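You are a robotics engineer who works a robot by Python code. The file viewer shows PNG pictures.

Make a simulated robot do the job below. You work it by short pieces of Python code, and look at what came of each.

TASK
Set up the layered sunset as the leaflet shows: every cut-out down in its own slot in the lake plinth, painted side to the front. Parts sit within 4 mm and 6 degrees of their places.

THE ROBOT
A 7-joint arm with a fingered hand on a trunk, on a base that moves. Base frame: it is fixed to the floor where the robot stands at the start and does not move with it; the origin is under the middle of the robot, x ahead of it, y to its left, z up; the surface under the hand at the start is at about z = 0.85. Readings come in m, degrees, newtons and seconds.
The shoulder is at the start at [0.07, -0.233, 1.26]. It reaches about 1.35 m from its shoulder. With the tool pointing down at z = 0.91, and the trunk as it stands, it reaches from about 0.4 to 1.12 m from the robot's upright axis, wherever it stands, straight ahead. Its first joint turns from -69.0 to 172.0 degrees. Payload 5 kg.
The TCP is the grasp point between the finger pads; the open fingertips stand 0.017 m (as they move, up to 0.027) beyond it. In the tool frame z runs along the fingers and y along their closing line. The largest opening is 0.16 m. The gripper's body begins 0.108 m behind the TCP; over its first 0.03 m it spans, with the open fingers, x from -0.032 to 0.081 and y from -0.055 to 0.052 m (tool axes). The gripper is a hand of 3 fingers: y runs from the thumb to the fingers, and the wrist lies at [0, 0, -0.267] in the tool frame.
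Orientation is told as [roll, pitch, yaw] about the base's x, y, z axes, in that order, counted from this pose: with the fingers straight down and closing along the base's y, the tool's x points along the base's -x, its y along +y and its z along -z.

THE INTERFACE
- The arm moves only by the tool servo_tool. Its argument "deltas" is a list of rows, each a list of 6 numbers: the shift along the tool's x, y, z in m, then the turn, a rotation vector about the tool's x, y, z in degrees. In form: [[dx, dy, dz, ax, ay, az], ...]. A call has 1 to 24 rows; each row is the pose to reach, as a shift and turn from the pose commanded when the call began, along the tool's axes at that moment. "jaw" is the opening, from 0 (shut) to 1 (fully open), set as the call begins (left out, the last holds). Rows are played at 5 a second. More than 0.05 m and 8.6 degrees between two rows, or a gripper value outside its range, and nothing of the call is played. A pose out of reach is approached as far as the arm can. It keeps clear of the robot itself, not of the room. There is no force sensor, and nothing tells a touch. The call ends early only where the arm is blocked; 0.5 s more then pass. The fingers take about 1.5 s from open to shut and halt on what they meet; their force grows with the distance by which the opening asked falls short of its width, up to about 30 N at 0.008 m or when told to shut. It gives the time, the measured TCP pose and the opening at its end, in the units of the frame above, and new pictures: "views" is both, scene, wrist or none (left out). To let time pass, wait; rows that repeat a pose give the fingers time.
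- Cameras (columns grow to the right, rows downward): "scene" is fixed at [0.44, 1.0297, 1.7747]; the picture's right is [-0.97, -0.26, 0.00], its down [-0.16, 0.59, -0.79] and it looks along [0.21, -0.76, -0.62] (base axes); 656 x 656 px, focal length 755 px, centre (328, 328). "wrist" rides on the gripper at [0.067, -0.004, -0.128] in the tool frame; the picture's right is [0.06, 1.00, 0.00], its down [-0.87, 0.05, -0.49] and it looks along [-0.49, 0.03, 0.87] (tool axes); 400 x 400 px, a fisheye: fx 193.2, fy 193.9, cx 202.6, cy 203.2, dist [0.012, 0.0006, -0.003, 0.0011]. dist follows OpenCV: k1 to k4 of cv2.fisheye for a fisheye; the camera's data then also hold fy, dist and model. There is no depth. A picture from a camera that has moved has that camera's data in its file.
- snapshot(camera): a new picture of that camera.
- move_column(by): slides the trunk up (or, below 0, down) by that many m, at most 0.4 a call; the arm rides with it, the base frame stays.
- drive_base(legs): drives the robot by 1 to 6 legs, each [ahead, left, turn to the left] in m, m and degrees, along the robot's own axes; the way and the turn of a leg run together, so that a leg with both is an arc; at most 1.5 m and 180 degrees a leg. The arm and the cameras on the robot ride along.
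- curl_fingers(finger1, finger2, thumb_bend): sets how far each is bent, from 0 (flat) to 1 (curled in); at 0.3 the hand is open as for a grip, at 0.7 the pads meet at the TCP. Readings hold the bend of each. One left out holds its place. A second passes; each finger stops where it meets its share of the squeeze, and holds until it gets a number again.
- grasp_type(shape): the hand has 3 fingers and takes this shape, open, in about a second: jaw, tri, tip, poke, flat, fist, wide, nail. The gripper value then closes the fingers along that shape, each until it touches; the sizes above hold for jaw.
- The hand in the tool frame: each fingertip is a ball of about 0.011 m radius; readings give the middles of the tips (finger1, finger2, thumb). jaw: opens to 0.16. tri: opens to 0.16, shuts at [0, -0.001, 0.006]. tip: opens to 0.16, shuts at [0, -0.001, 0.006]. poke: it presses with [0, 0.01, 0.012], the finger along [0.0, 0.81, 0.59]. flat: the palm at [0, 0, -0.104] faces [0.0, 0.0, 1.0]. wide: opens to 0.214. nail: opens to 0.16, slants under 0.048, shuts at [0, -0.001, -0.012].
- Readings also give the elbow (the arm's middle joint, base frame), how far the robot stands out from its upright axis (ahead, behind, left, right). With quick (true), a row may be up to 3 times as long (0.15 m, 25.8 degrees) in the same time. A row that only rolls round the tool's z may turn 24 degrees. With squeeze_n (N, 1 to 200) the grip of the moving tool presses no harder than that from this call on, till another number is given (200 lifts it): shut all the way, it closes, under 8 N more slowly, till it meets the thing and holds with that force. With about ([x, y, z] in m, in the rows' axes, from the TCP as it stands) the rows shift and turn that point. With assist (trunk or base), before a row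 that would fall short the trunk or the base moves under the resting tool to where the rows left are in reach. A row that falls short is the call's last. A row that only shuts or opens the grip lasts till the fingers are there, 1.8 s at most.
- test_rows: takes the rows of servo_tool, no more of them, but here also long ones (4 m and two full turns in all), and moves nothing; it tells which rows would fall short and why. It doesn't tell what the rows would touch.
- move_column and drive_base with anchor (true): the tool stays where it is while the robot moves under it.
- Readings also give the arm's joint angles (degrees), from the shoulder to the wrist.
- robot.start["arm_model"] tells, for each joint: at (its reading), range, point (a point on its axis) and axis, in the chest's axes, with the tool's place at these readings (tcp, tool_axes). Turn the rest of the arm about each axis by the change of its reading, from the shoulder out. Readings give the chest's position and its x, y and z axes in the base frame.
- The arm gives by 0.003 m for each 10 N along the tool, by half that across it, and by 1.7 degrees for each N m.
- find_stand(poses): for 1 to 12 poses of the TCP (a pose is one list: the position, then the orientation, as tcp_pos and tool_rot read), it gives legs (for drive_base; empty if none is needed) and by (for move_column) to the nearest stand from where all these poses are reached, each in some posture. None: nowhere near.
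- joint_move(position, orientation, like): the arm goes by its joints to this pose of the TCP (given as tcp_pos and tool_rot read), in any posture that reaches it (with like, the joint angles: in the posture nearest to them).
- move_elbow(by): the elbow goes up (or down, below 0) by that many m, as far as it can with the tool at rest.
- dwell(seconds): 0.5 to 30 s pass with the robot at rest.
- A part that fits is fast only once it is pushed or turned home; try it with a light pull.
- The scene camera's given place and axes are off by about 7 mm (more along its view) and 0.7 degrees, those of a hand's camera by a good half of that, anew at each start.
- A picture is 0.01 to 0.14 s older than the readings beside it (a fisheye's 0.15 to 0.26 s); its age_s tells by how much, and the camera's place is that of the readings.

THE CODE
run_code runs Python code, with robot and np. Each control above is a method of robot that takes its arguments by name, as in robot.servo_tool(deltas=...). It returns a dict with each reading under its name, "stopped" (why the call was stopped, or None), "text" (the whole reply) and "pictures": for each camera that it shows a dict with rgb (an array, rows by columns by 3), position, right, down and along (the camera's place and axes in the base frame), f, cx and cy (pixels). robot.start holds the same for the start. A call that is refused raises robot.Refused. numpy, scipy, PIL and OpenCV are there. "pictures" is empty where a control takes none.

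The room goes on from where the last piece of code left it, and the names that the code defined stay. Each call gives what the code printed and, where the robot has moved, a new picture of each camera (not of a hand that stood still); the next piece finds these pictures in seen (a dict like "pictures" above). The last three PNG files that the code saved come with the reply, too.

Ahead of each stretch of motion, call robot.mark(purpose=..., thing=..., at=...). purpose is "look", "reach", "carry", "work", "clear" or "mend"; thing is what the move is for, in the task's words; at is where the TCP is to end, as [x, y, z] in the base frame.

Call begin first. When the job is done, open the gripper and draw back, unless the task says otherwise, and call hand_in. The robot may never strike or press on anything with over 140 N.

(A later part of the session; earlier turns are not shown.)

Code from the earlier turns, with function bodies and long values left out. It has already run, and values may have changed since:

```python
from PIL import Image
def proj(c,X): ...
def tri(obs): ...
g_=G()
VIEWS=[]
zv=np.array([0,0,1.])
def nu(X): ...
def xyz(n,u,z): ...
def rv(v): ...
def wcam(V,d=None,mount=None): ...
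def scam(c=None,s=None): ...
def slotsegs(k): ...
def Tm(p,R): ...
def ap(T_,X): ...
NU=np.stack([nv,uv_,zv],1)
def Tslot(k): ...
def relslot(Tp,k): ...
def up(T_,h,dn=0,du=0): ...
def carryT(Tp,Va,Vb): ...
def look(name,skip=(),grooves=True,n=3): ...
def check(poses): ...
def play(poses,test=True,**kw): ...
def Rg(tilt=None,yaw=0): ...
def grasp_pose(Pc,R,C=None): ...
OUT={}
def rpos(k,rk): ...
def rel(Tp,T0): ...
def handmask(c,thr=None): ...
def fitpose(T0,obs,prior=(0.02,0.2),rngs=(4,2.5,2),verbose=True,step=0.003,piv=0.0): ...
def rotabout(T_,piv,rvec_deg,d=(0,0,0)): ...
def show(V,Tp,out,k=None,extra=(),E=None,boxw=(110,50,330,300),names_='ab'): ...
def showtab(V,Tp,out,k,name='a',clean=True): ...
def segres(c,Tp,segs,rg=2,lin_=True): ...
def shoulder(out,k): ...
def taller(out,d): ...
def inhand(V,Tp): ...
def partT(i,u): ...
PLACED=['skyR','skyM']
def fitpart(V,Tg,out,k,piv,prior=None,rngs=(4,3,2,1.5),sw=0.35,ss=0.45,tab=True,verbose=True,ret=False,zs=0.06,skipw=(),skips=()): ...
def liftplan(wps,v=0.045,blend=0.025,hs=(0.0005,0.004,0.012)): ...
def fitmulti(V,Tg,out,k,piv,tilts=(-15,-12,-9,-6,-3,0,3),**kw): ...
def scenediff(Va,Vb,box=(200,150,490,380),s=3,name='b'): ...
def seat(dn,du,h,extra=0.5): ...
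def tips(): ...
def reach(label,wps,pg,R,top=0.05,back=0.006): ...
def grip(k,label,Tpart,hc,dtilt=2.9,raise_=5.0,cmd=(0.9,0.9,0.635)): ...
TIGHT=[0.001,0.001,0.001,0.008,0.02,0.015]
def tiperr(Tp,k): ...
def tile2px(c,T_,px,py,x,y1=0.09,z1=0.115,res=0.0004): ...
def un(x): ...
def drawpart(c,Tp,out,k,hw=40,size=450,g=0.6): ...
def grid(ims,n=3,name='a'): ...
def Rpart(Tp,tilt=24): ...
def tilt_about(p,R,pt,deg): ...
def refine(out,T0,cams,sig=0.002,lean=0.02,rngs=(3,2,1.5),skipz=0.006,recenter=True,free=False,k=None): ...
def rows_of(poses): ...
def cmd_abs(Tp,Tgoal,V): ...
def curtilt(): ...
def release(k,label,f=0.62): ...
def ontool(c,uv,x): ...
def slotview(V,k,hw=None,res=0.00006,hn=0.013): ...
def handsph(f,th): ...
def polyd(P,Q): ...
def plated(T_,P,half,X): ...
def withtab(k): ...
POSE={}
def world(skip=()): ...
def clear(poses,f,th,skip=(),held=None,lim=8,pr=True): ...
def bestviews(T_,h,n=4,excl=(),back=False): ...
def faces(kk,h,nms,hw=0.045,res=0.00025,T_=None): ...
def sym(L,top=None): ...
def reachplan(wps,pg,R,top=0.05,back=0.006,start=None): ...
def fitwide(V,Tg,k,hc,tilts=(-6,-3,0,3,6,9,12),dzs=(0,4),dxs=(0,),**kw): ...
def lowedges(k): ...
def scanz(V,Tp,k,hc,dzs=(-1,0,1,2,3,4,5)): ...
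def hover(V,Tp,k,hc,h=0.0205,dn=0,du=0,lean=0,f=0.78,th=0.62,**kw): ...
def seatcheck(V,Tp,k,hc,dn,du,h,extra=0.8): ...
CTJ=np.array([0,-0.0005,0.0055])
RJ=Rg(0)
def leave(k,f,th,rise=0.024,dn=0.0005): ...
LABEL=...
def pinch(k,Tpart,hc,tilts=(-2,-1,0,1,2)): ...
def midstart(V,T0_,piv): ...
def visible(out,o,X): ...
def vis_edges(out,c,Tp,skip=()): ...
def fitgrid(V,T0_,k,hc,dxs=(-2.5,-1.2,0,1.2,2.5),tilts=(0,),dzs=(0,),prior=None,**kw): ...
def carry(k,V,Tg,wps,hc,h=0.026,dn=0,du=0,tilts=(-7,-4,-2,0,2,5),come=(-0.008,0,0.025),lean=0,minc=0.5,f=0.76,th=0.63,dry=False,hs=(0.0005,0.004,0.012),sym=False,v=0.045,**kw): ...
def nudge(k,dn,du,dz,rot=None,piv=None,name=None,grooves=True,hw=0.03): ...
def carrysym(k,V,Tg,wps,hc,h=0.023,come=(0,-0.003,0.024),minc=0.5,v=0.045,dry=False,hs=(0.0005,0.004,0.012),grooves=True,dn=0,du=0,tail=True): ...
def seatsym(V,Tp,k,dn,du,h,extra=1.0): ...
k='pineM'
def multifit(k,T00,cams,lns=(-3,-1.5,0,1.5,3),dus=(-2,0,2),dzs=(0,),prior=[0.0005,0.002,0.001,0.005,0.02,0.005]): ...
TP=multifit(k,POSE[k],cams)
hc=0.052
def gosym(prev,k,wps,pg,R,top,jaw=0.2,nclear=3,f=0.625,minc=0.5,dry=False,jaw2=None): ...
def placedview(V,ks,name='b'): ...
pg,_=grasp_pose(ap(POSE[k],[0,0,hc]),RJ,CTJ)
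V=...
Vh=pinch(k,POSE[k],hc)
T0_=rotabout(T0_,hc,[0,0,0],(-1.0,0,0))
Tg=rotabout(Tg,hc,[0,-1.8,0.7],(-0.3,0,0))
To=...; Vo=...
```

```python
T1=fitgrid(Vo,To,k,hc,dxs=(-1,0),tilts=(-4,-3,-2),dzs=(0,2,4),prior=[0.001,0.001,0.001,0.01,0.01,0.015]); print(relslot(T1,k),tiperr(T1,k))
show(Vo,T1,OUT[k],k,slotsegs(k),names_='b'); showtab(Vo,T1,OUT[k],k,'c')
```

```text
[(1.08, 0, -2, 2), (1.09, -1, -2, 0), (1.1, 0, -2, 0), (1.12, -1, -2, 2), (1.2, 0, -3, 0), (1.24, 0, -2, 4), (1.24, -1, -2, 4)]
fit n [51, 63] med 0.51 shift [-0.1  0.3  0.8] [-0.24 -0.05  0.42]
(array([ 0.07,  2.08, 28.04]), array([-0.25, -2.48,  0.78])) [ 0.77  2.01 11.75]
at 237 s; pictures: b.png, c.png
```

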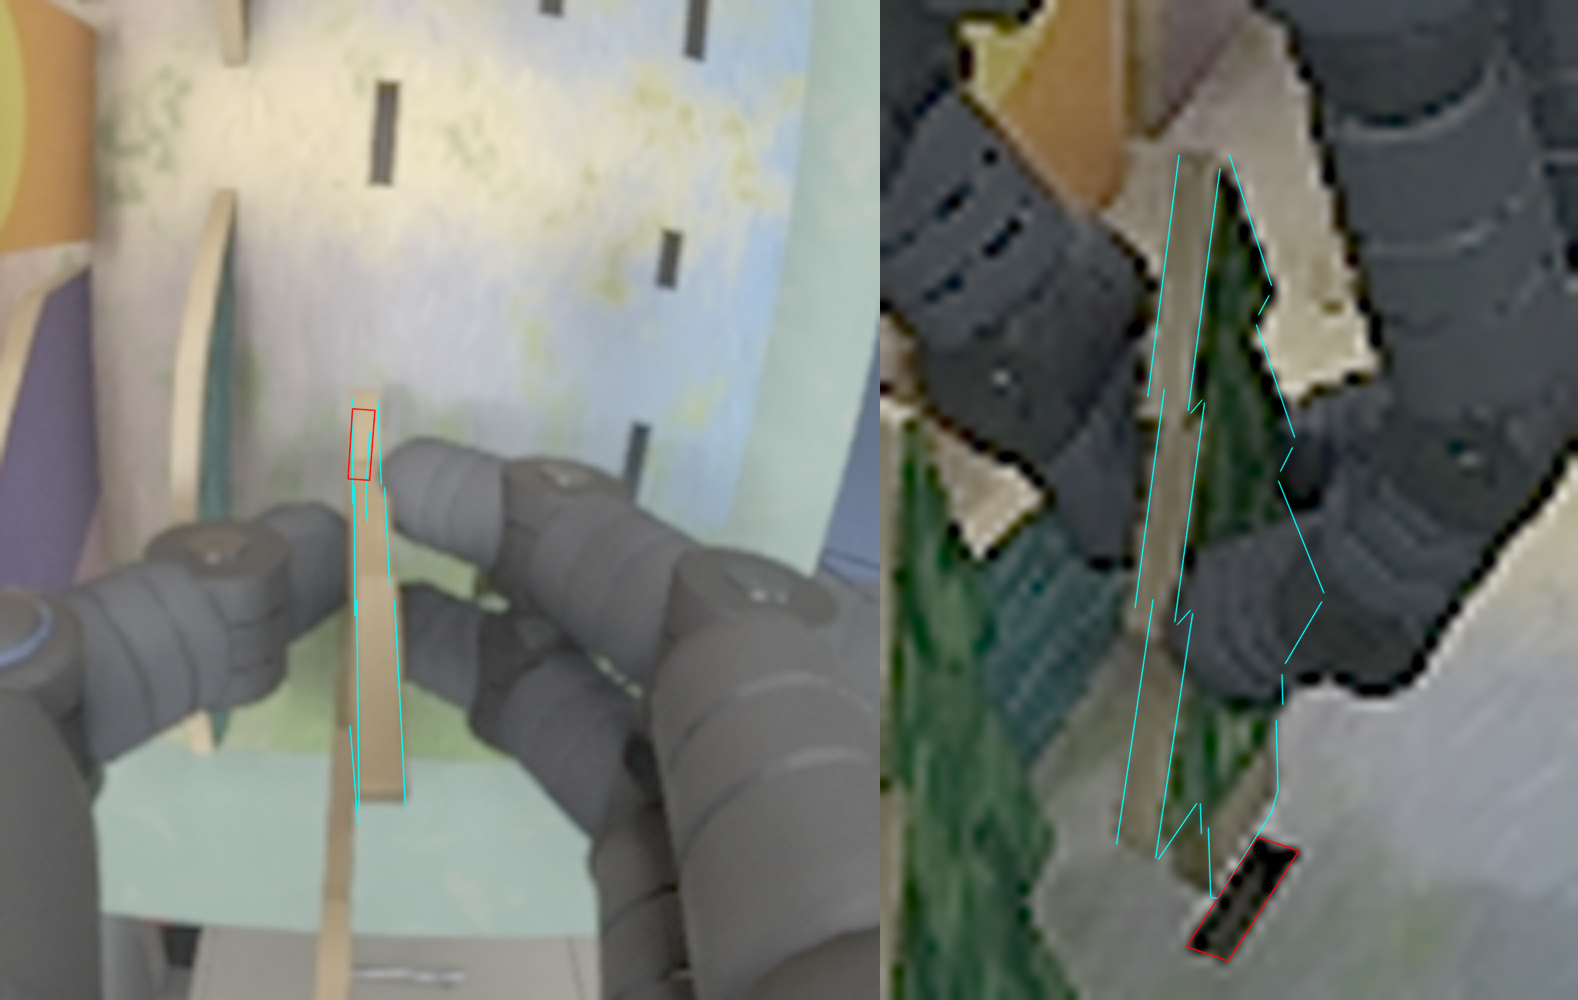

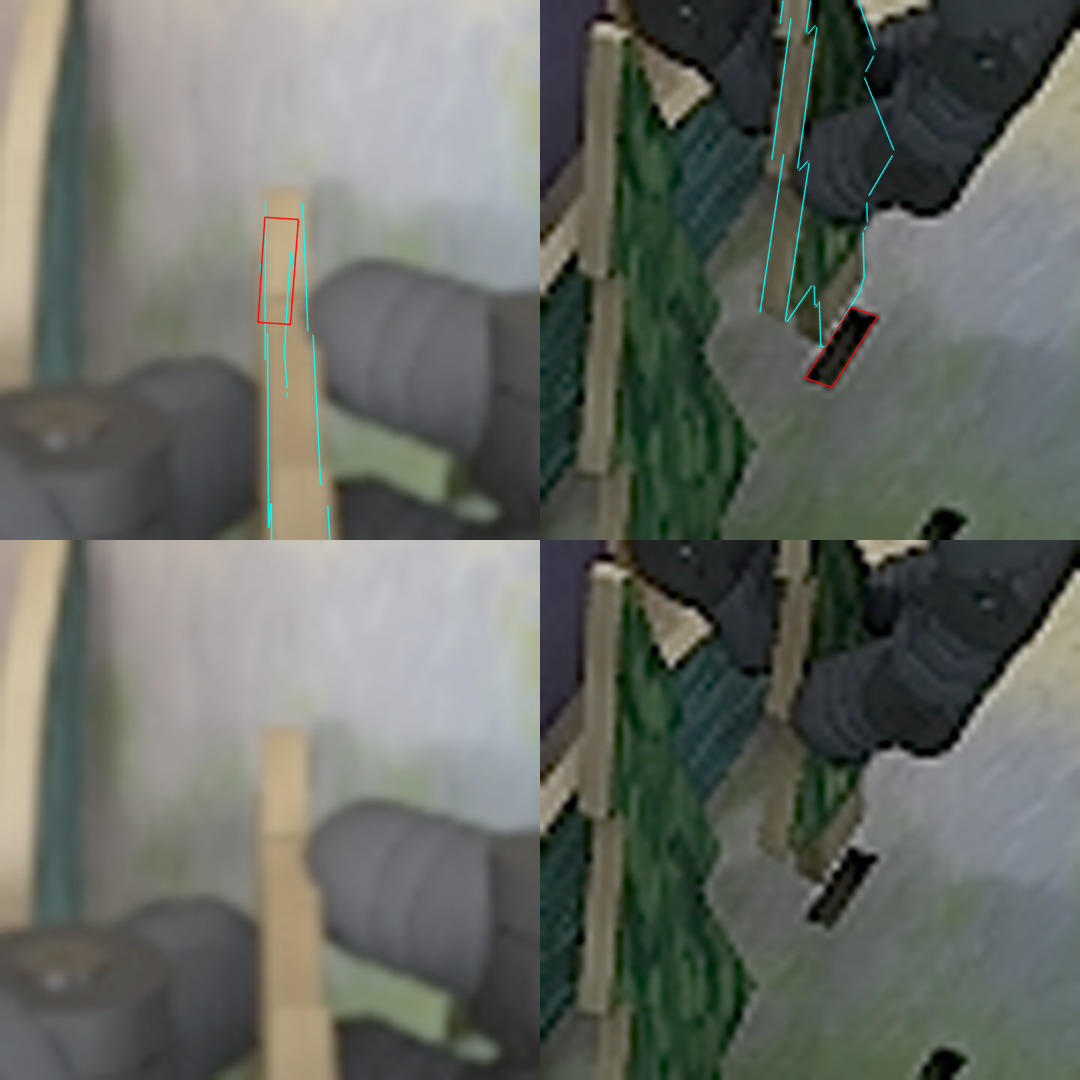

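```python
To=T1
def hoversym(V,Tp,k,hc,dn,du,dz,rot=None):
    V2=nudge(k,dn,du,dz,rot=rot,piv=ap(Tp,[0,0,-0.0163]))
    T2=carryT(Tp,V,V2); print('prev',relslot(T2,k),tiperr(T2,k))
    T2=fitpart(V2,T2,OUT[k],k,hc,prior=TIGHT,rngs=(1.5,1.5),zs=0.2); print(relslot(T2,k),tiperr(T2,k)); showtab(V2,T2,OUT[k],k,'b'); return V2,T2
Vo2,T2=hoversym(Vo,To,k,hc,-0.9,-0.7,-9,rot=(0.2,1.8,-0.5))
```

```text
t 237.7 tcp [0.7501, 0.2938, 0.9495] [1.2, 0.2, 82.3] err mm [-0.1 -0.3  0.7] [0.07 0.05 0.16] w 0.0023 q [-41.3, 133.7, 25.7, 118.5, -54.4, 17.2, -4.8]
  (frames: 12)
hover_pineM feat 7 slots 7 rms 0.52 | vs cmd: vis [ 1.5 -0.5  1.7] [-0.   -0.02  0.11] read [-0.  -0.4  0.7] sd [0.27 0.28 0.51]
bend [0.7, 0.7, 0.69] tips [[15.5, 10.4, 6.4], [-14.5, 10.3, 6.5], [-0.6, -13.3, 5.2]]
prev (array([ 0.45, -0.54, 20.27]), array([-0.1 , -0.86,  0.35])) [ 0.7  -0.56  3.97]
fit n [47, 65] med 0.48 shift [ 0.4 -1.1 -1. ] [0.08 1.24 0.46]
(array([-0.27, -1.58, 19.25]), array([-0.02,  0.39,  0.81])) [-0.38 -1.59  2.95]
at 238 s; pictures: scene, wrist, a.png, b.png
```

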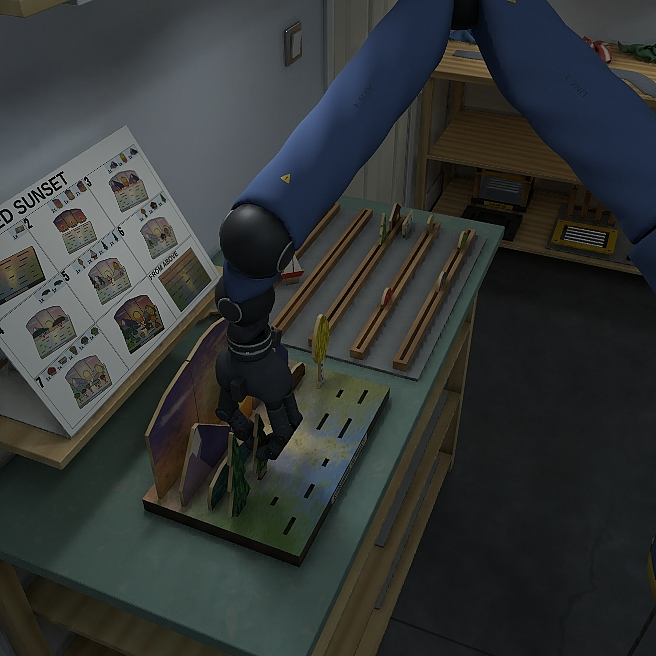

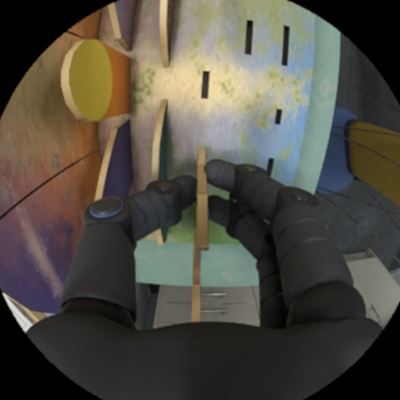

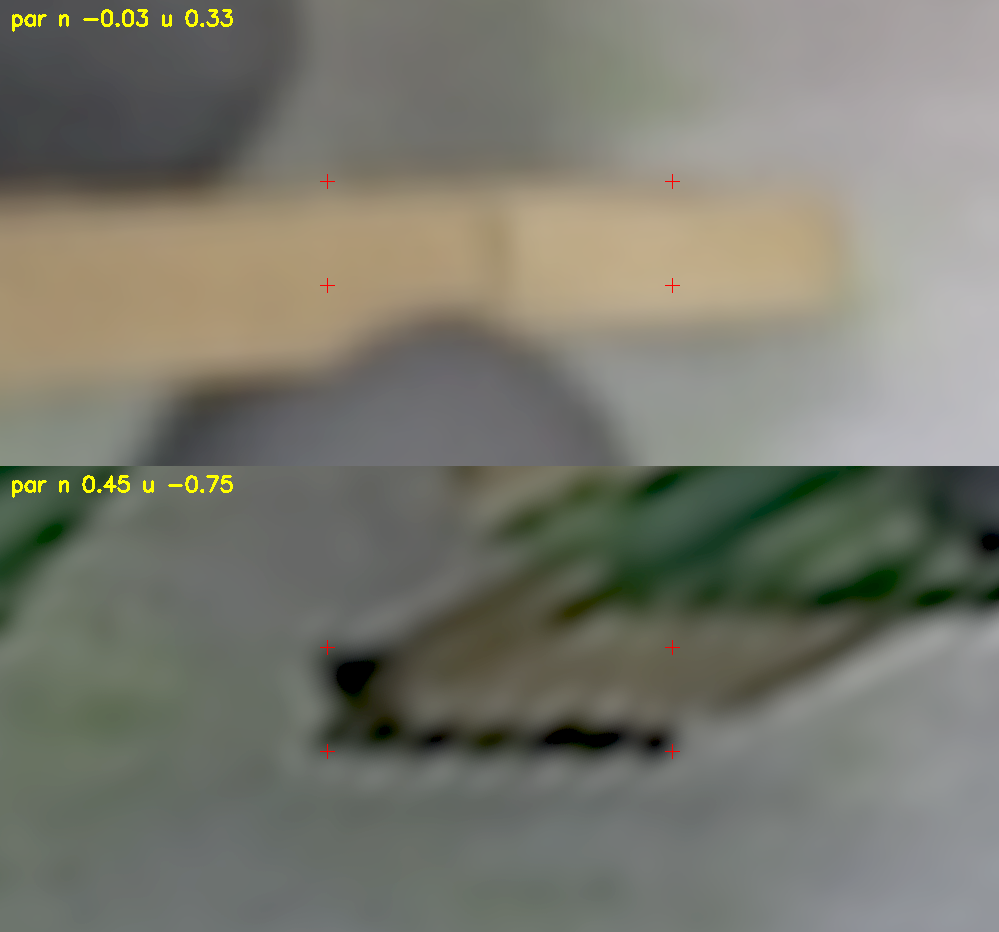

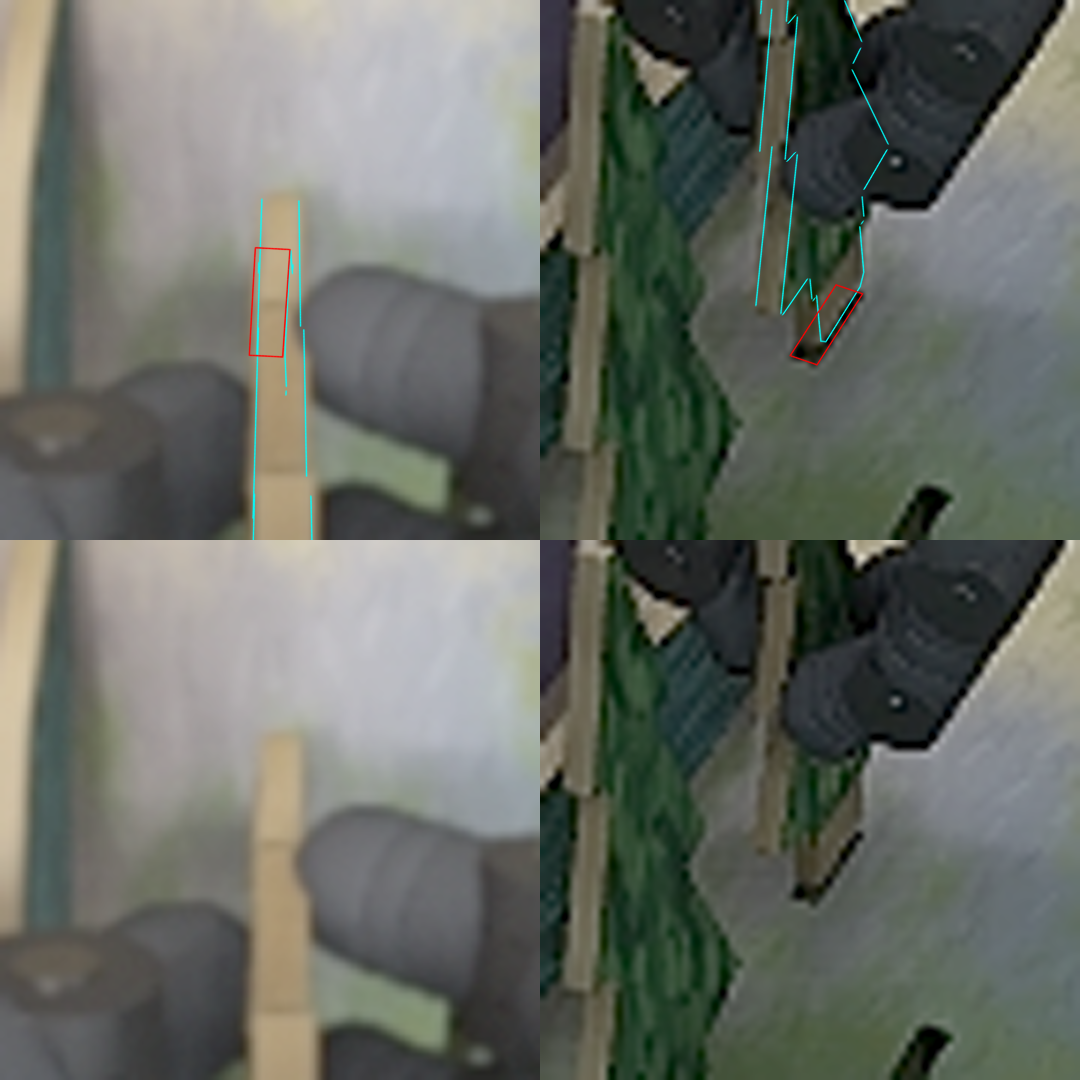

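```python
Vi,Ti=seatsym(Vo2,T2,k,0.7,0.7,20.0)
```

```text
t 239.6 tcp [0.7499, 0.2963, 0.9301] [1.1, 0.1, 82.5] err mm [-1.1  1.6  2.3] [ 0.15 -0.06  0.36] w 0.0026 q [-43.3, 133.8, 25.5, 118.2, -53.1, 15.7, -4.7]
  (frames: 12)
in_pineM feat 7 slots 7 rms 0.59 | vs cmd: vis [ 0.5 -0.3  2.5] [ 0.17 -0.02  0.24] read [-1.3  1.4  2.3] sd [0.2  0.24 0.42]
bend [0.7, 0.7, 0.69] tips [[15.5, 10.4, 6.4], [-14.5, 10.3, 6.5], [-0.6, -13.3, 5.2]]
carried REL (array([-0.61, -0.49, -0.95]), array([0.15, 0.38, 0.94]))
at 240 s; pictures: scene, wrist, a.png, b.png
```

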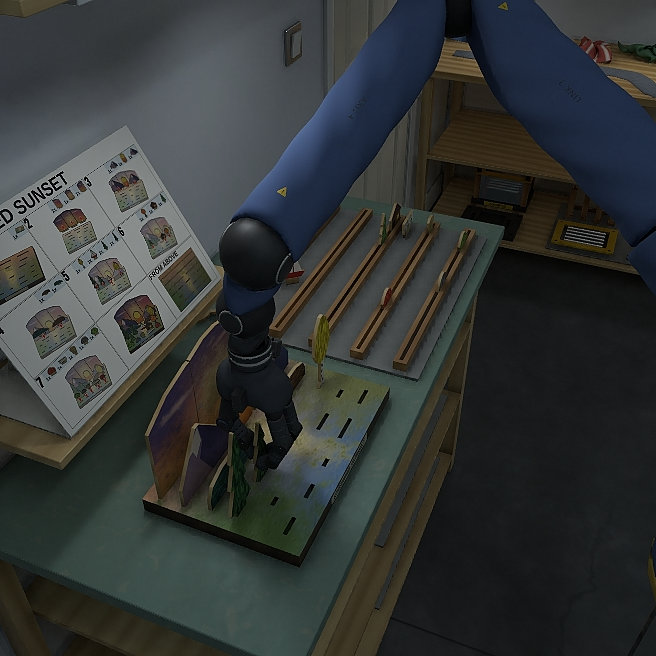

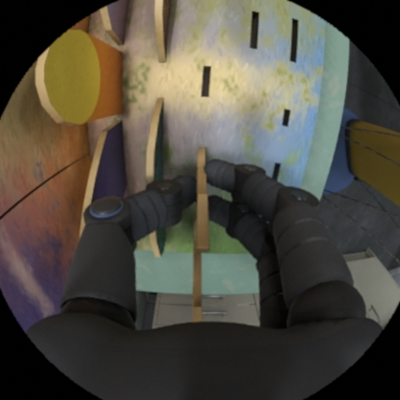

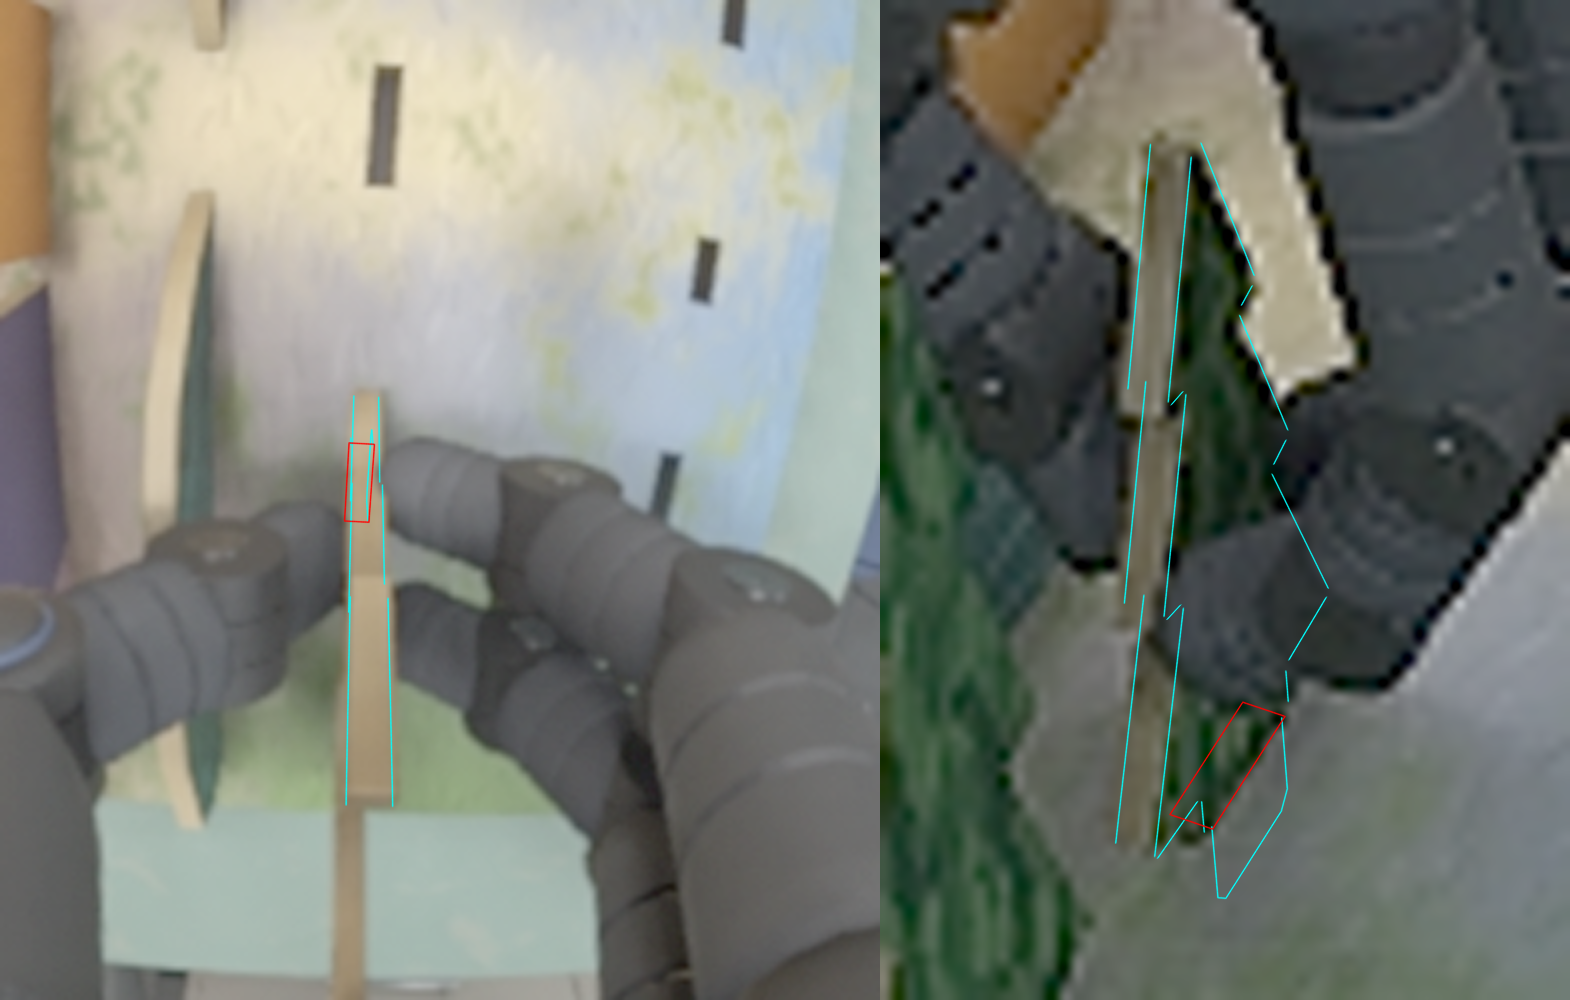

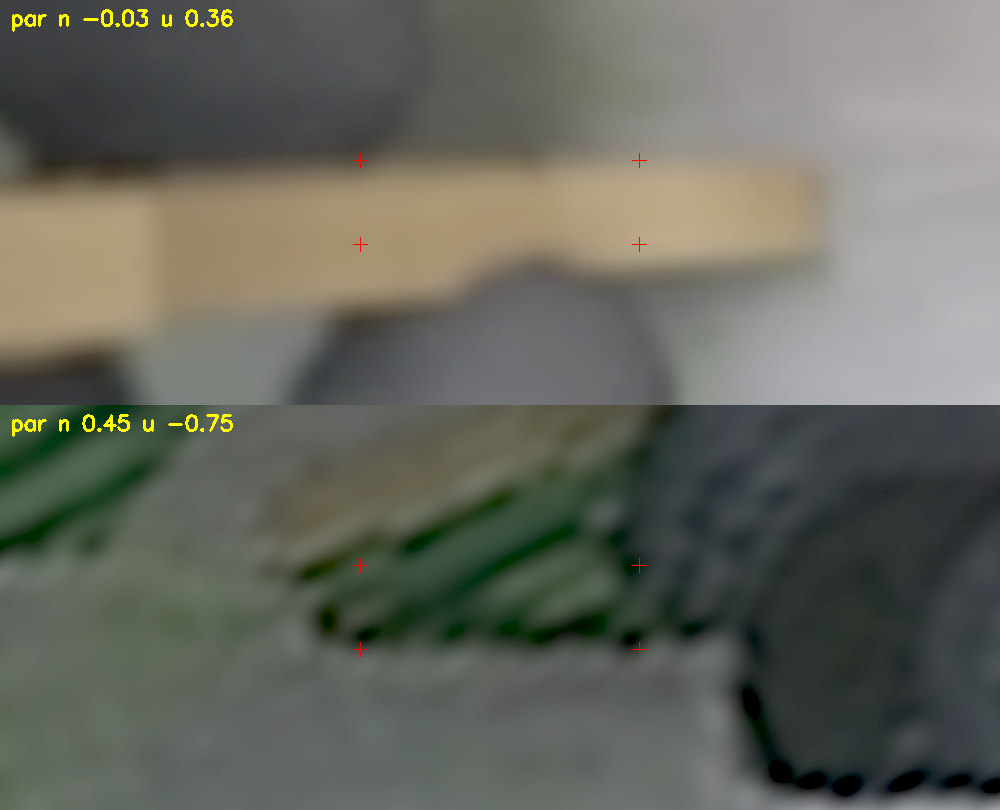

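```python
PLACED.append('pineM'); VN={V['name']:V for V in VIEWS}; k='boat'
Image.fromarray(faces(k,70,['s:at_pineM','way2','way4','held_teal','pinkheld'],hw=0.045)).save('a.png')
```

```text
at 240 s; pictures: a.png
```

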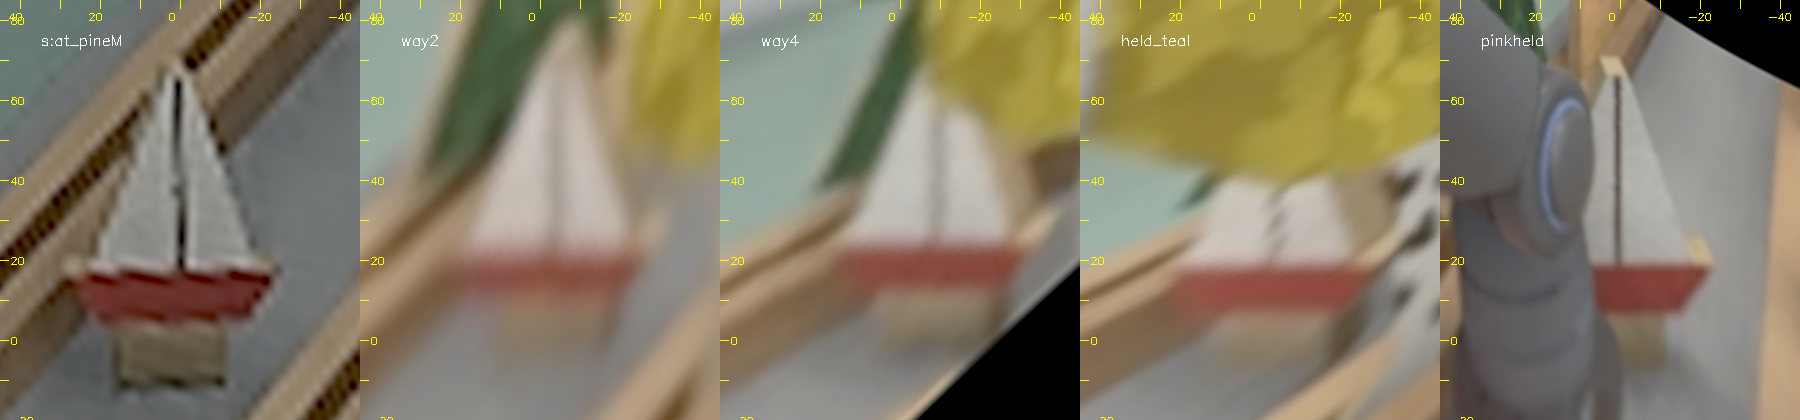

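```python
OUT[k]=sym([(18,0),(25.5,11.5),(20,11.6),(2.3,60)])
cams=[(scam(VN['at_pineM']['scene']),0.4),(wcam(VN['way2']),0.6),(wcam(VN['held_teal']),0.5),(wcam(VN['pinkheld']),0.5),(wcam(VN['atBirch']),0.5),(wcam(VN['at_pineT'] if 'at_pineT' in VN else VN['atPineT']),0.5)]
res=[]
for dx in(-6,-3,0):
  for dz in(0,3):
    for yw in(-4,0,4):
        T0_=rotabout(POSE[k],0,[0,0,yw],(dx,0.5,dz))
        T1,E=fitpose(T0_,[(c,vis_edges(OUT[k],c,T0_),s) for c,s in cams],prior=[0.003,0.003,0.002,0.005,0.005,0.05],rngs=(3,2,1.5),verbose=False)
        res.append((np.mean(np.concatenate([np.log1p((((proj(c,ap(T1,X))-q)*n).sum(1)/sg)**2) for c,X,q,n,sg in E])),dx,dz,yw,T1))
res.sort(key=lambda r:r[0]); 
for r in res[:4]: print(round(r[0],2),r[1:4],rel(r[4],POSE[k]))
TB_=res[0][4]; print(nu(TB_[:3,3]))
grid([drawpart(c,TB_,OUT[k],k,hw) for (c,_),hw in zip(cams,(28,25,40,70,40,40))])
```

```text
0.71 (0, 3, -4) (array([0.77, 0.49, 5.55]), array([ 0.32,  0.4 , -4.91]))
0.75 (0, 0, 0) (array([1.79, 0.33, 3.98]), array([ 0.42, -0.11,  2.41]))
0.76 (0, 0, 4) (array([1.76, 0.32, 3.93]), array([ 0.42, -0.1 ,  2.59]))
0.77 (0, 3, 0) (array([1.98, 0.44, 4.71]), array([0.28, 0.13, 1.  ]))
[ 0.89786934 -0.11727366  0.87754942]
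at 240 s; pictures: a.png
```

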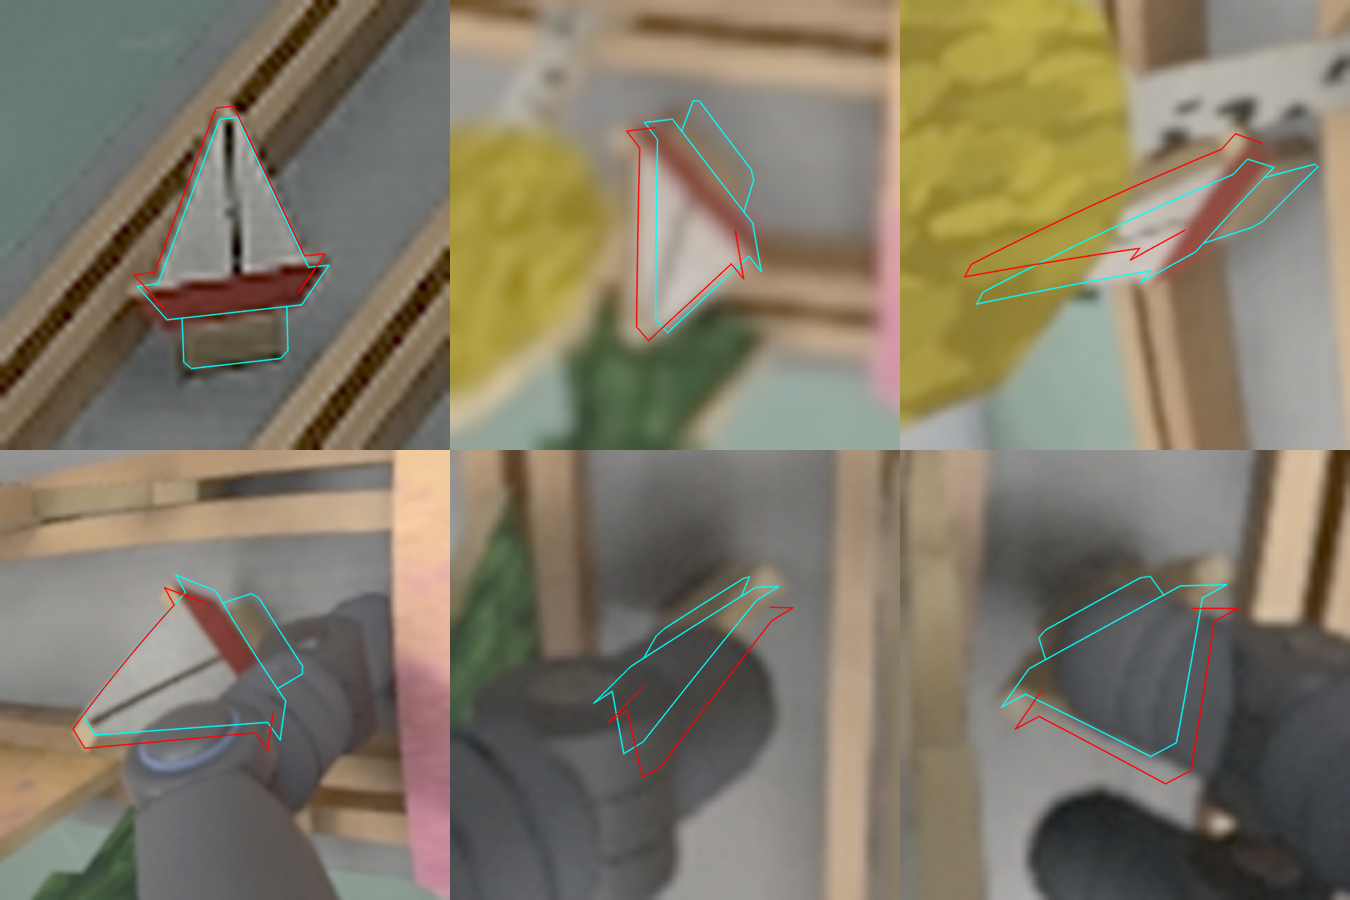

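```python
def tilepx(c,Tp,out,hw,xy,size=450):
    q=proj(c,ap(Tp,[0,0,max(p[1] for p in out)*4e-4])).astype(int); H_=c['rgb'].shape[0]; q=np.clip(q,hw,H_-hw)
    return q-hw+(np.array(xy,float)+0.5)*2*hw/size-0.5
hws=(28,25,40,70,40,40)
P_=lambda i,xy:(cams[i][0],tilepx(cams[i][0],TB_,OUT[k],hws[i],xy))
Rt_=tri([P_(4,(315,128)),P_(5,(312,117)),P_(3,(172,147)),P_(0,(322,262)),P_(2,(338,147))]); Lt_=tri([P_(5,(110,247)),P_(0,(140,291)),P_(1,(305,262))]); Ap_=tri([P_(3,(83,287)),P_(0,(226,113)),P_(1,(200,338))])
for X,r in(Rt_,Lt_,Ap_): print((nu(X)*1e3).round(1),np.round(r,1).tolist())
d=nu(Lt_[0]-Rt_[0]); print(np.degrees(np.arctan2(-d[0],d[1])),np.linalg.norm(d))
```

```text
[ 881.  -134.4  885.8] [[0.6, 0.5], [-0.2, 2.0], [0.0, -0.9], [-0.6, -0.1], [0.3, -3.1]]
[ 918.4 -104.1  884.3] [[-0.2, 0.9], [-0.1, 0.3], [-0.6, -0.1]]
[ 898.7 -117.9  938. ] [[-0.1, -0.1], [-0.4, -0.4], [0.1, -0.5]]
-50.97723120654406 0.048100990491986614
at 240 s; pictures: none, as the robot has not moved
```

```python
OUT[k]=sym([(18,0),(25,11),(20,11.1),(2.3,61.5)]); POSE[k]=Tm(xyz(0.8992,-0.1187,0.875),rv(zv*np.radians(-51))@NU); hc=0.022
RB=Rpart(POSE[k],0); pg,_=grasp_pose(ap(POSE[k],[0,0,hc]),RB,CTJ); print(nu(pg))
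grid([drawpart(c,POSE[k],OUT[k],k,hw) for (c,_),hw in zip(cams,hws)],name='c')
clear([(g_.p,g_.R),(g_.p+0.05*zv,g_.R)],0.66,0.66)
V=gosym('pineM',k,[(g_.p+xyz(0,0,0.10),RJ),(xyz(0.705,0.32,1.06),RJ),(xyz(0.725,0.13,1.075),Rg(0,np.radians(-10))),(xyz(0.875,-0.09,1.01),RB)],pg,RB,0.06,jaw=0.1,jaw2=0.2,nclear=4)
if V: placedview(V,['pineM'])
```

```text
[ 0.89888534 -0.11831143  0.9025    ]
clear f0.66 th0.66 {'teal': (-0.5, 'th distal', '0/13'), 'pineM': (4.8, 'th distal', '0/13')}
clear f0.62 th0.62 {}
23 (True, 'every row is in reach')
t 246.1 tcp [0.8743, -0.2403, 0.9037] [0.2, 0.0, 31.1] err mm [0.6 2.  1.2] [0.17 0.1  0.1 ] w 0.0321 q [-35.4, 114.8, -0.5, 71.7, -58.3, 30.3, -14.2]
bend [0.62, 0.62, 0.62] tips [[14.9, 26.3, 6.5], [-15.1, 27.7, 5.7], [-0.5, -28.1, 4.9]]
  (frames: 12)
at_boat feat 81 slots 0 rms 0.29 | vs cmd: vis [0.9 1.  0.7] [0.05 0.1  0.14] read [0.3 2.  1.2] sd [0.13 0.56 0.17]
at 246 s; pictures: scene, wrist, c.png, a.png, b.png
```

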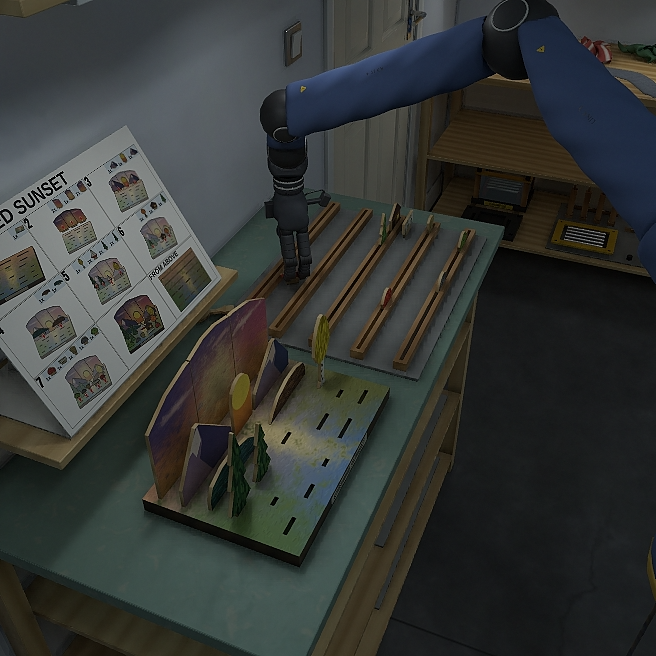

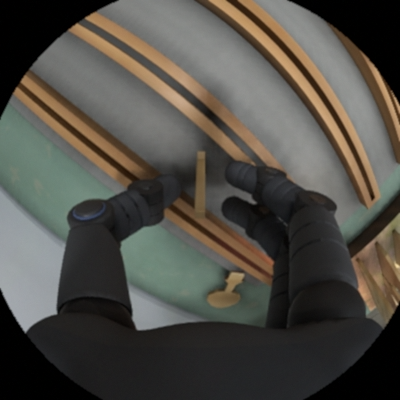

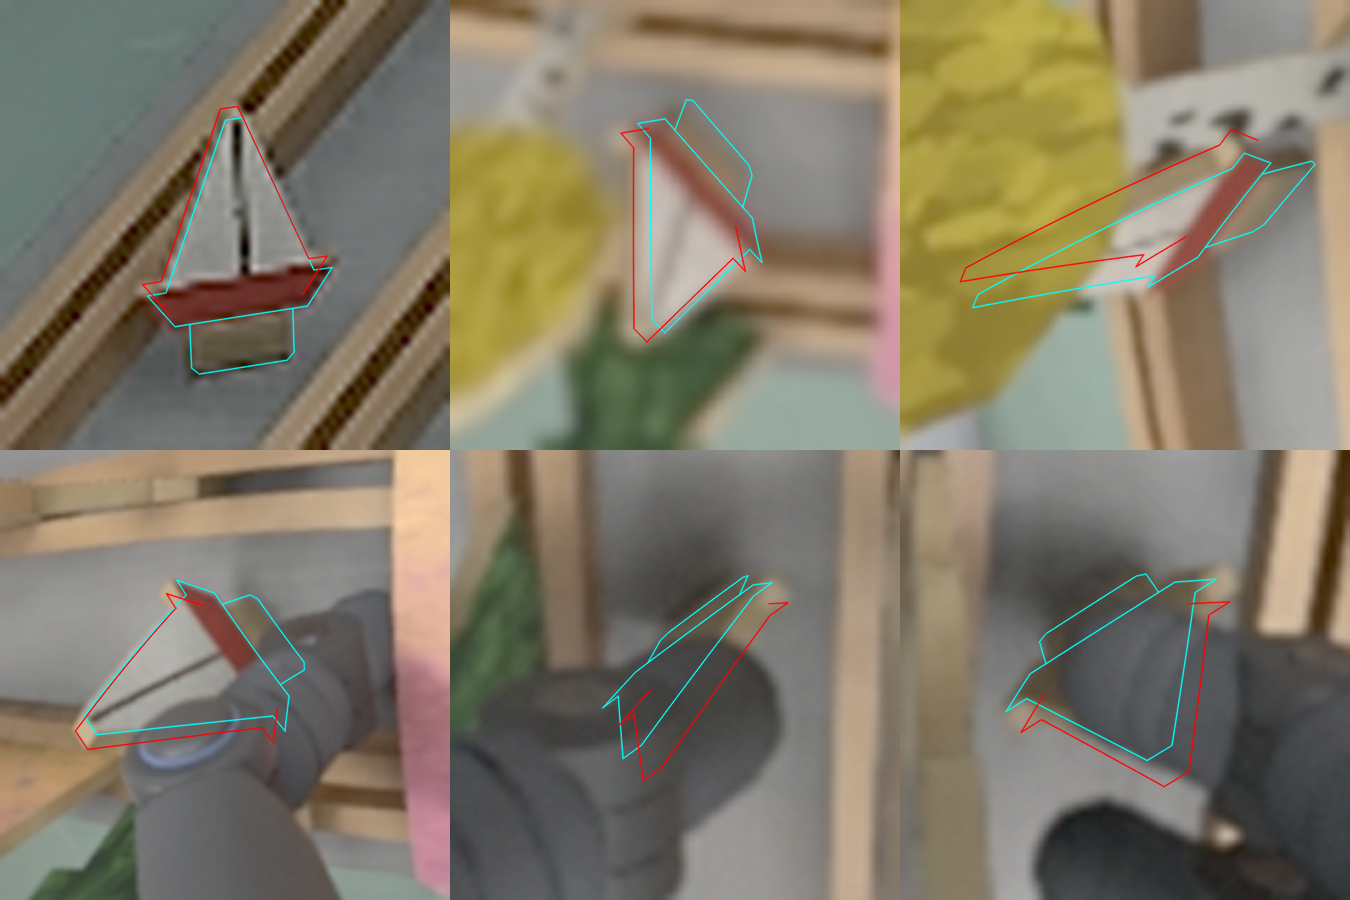

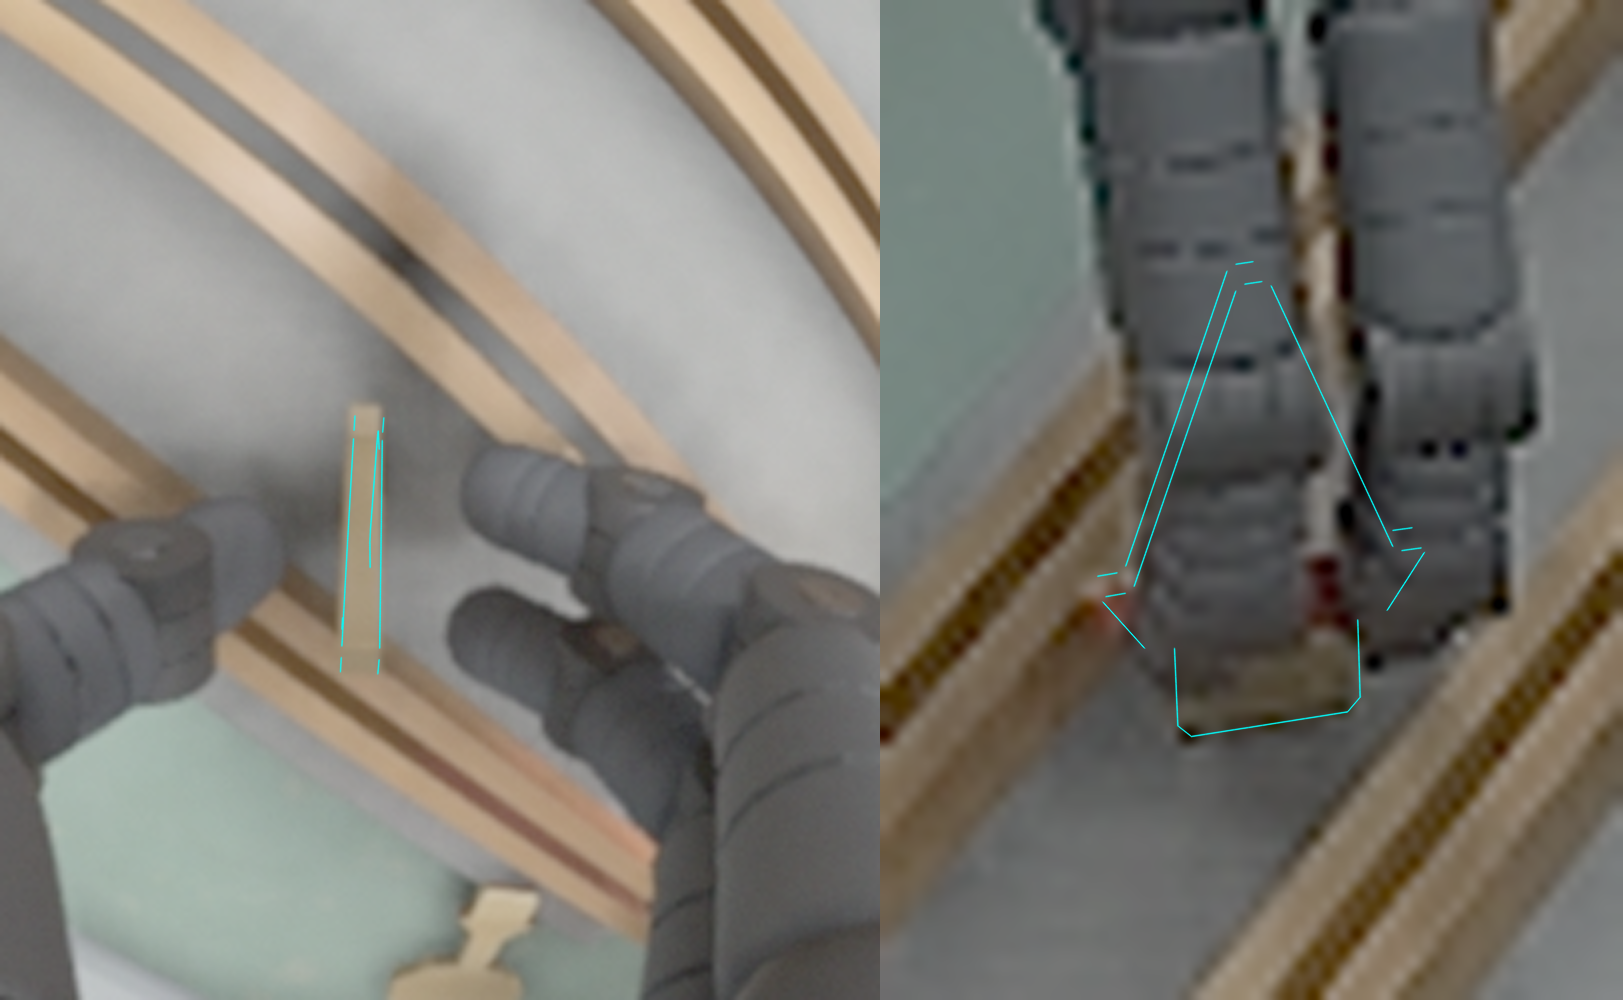

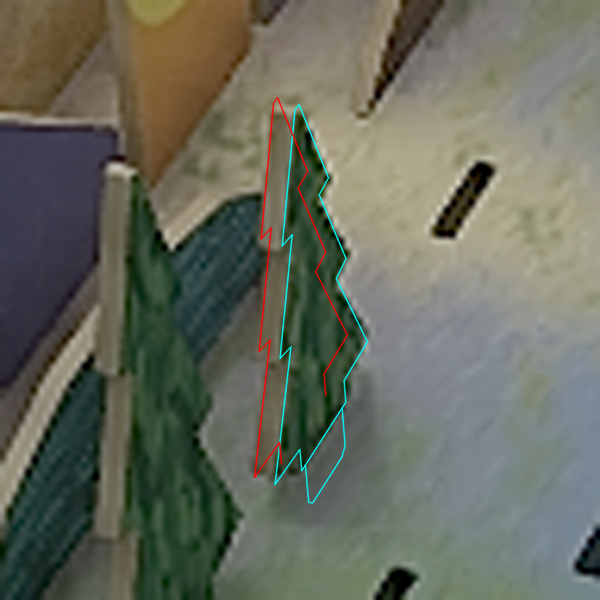

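```python
OUT[k]=sym([(18,0),(26,11),(20,11.1),(2.3,61.5)])
Vh=pinch(k,POSE[k],hc)
T0_=midstart(Vh,POSE[k],-0.016); T0_=rotabout(T0_,hc,[0,0,0],(-1.0,0,0))
Tg=fitgrid(Vh,T0_,k,hc,dxs=(-1,0,1),tilts=(-3,0,3),prior=[0.001,0.001,0.0007,0.01,0.02,0.01],tab=False,ss=0); print(rel(Tg,POSE[k])); inhand(Vh,Tg); show(Vh,Tg,OUT[k],k)
```

```text
bend [0.7, 0.68, 0.7] tips [[15.1, 10.6, 6.3], [-15.5, 14.3, 6.1], [-0.5, -10.9, 3.4]]
  (frames: 12)
held_boat feat 81 slots 0 rms 0.29 | vs cmd: vis [0.4 0.6 0.3] [0.05 0.14 0.15] read [0.3 2.  1.2] sd [0.12 0.58 0.17]
[(0.77, 0, -3, 0), (0.85, -1, -3, 0), (0.93, 1, -3, 0), (0.96, 0, 0, 0), (1.02, -1, 0, 0), (1.06, 1, 3, 0), (1.37, 1, 0, 0)]
fit n [35] med 0.64 shift [-0.   0.2 -0.1] [ 0.38 -0.02  0.09]
(array([1.09, 0.95, 0.04]), array([ 0.73, -6.64,  0.38]))
in hand: tilt -6.8 yaw -0.2 C [0.1 1.3 1.2] h 26.7
at 248 s; pictures: scene, wrist, a.png
```

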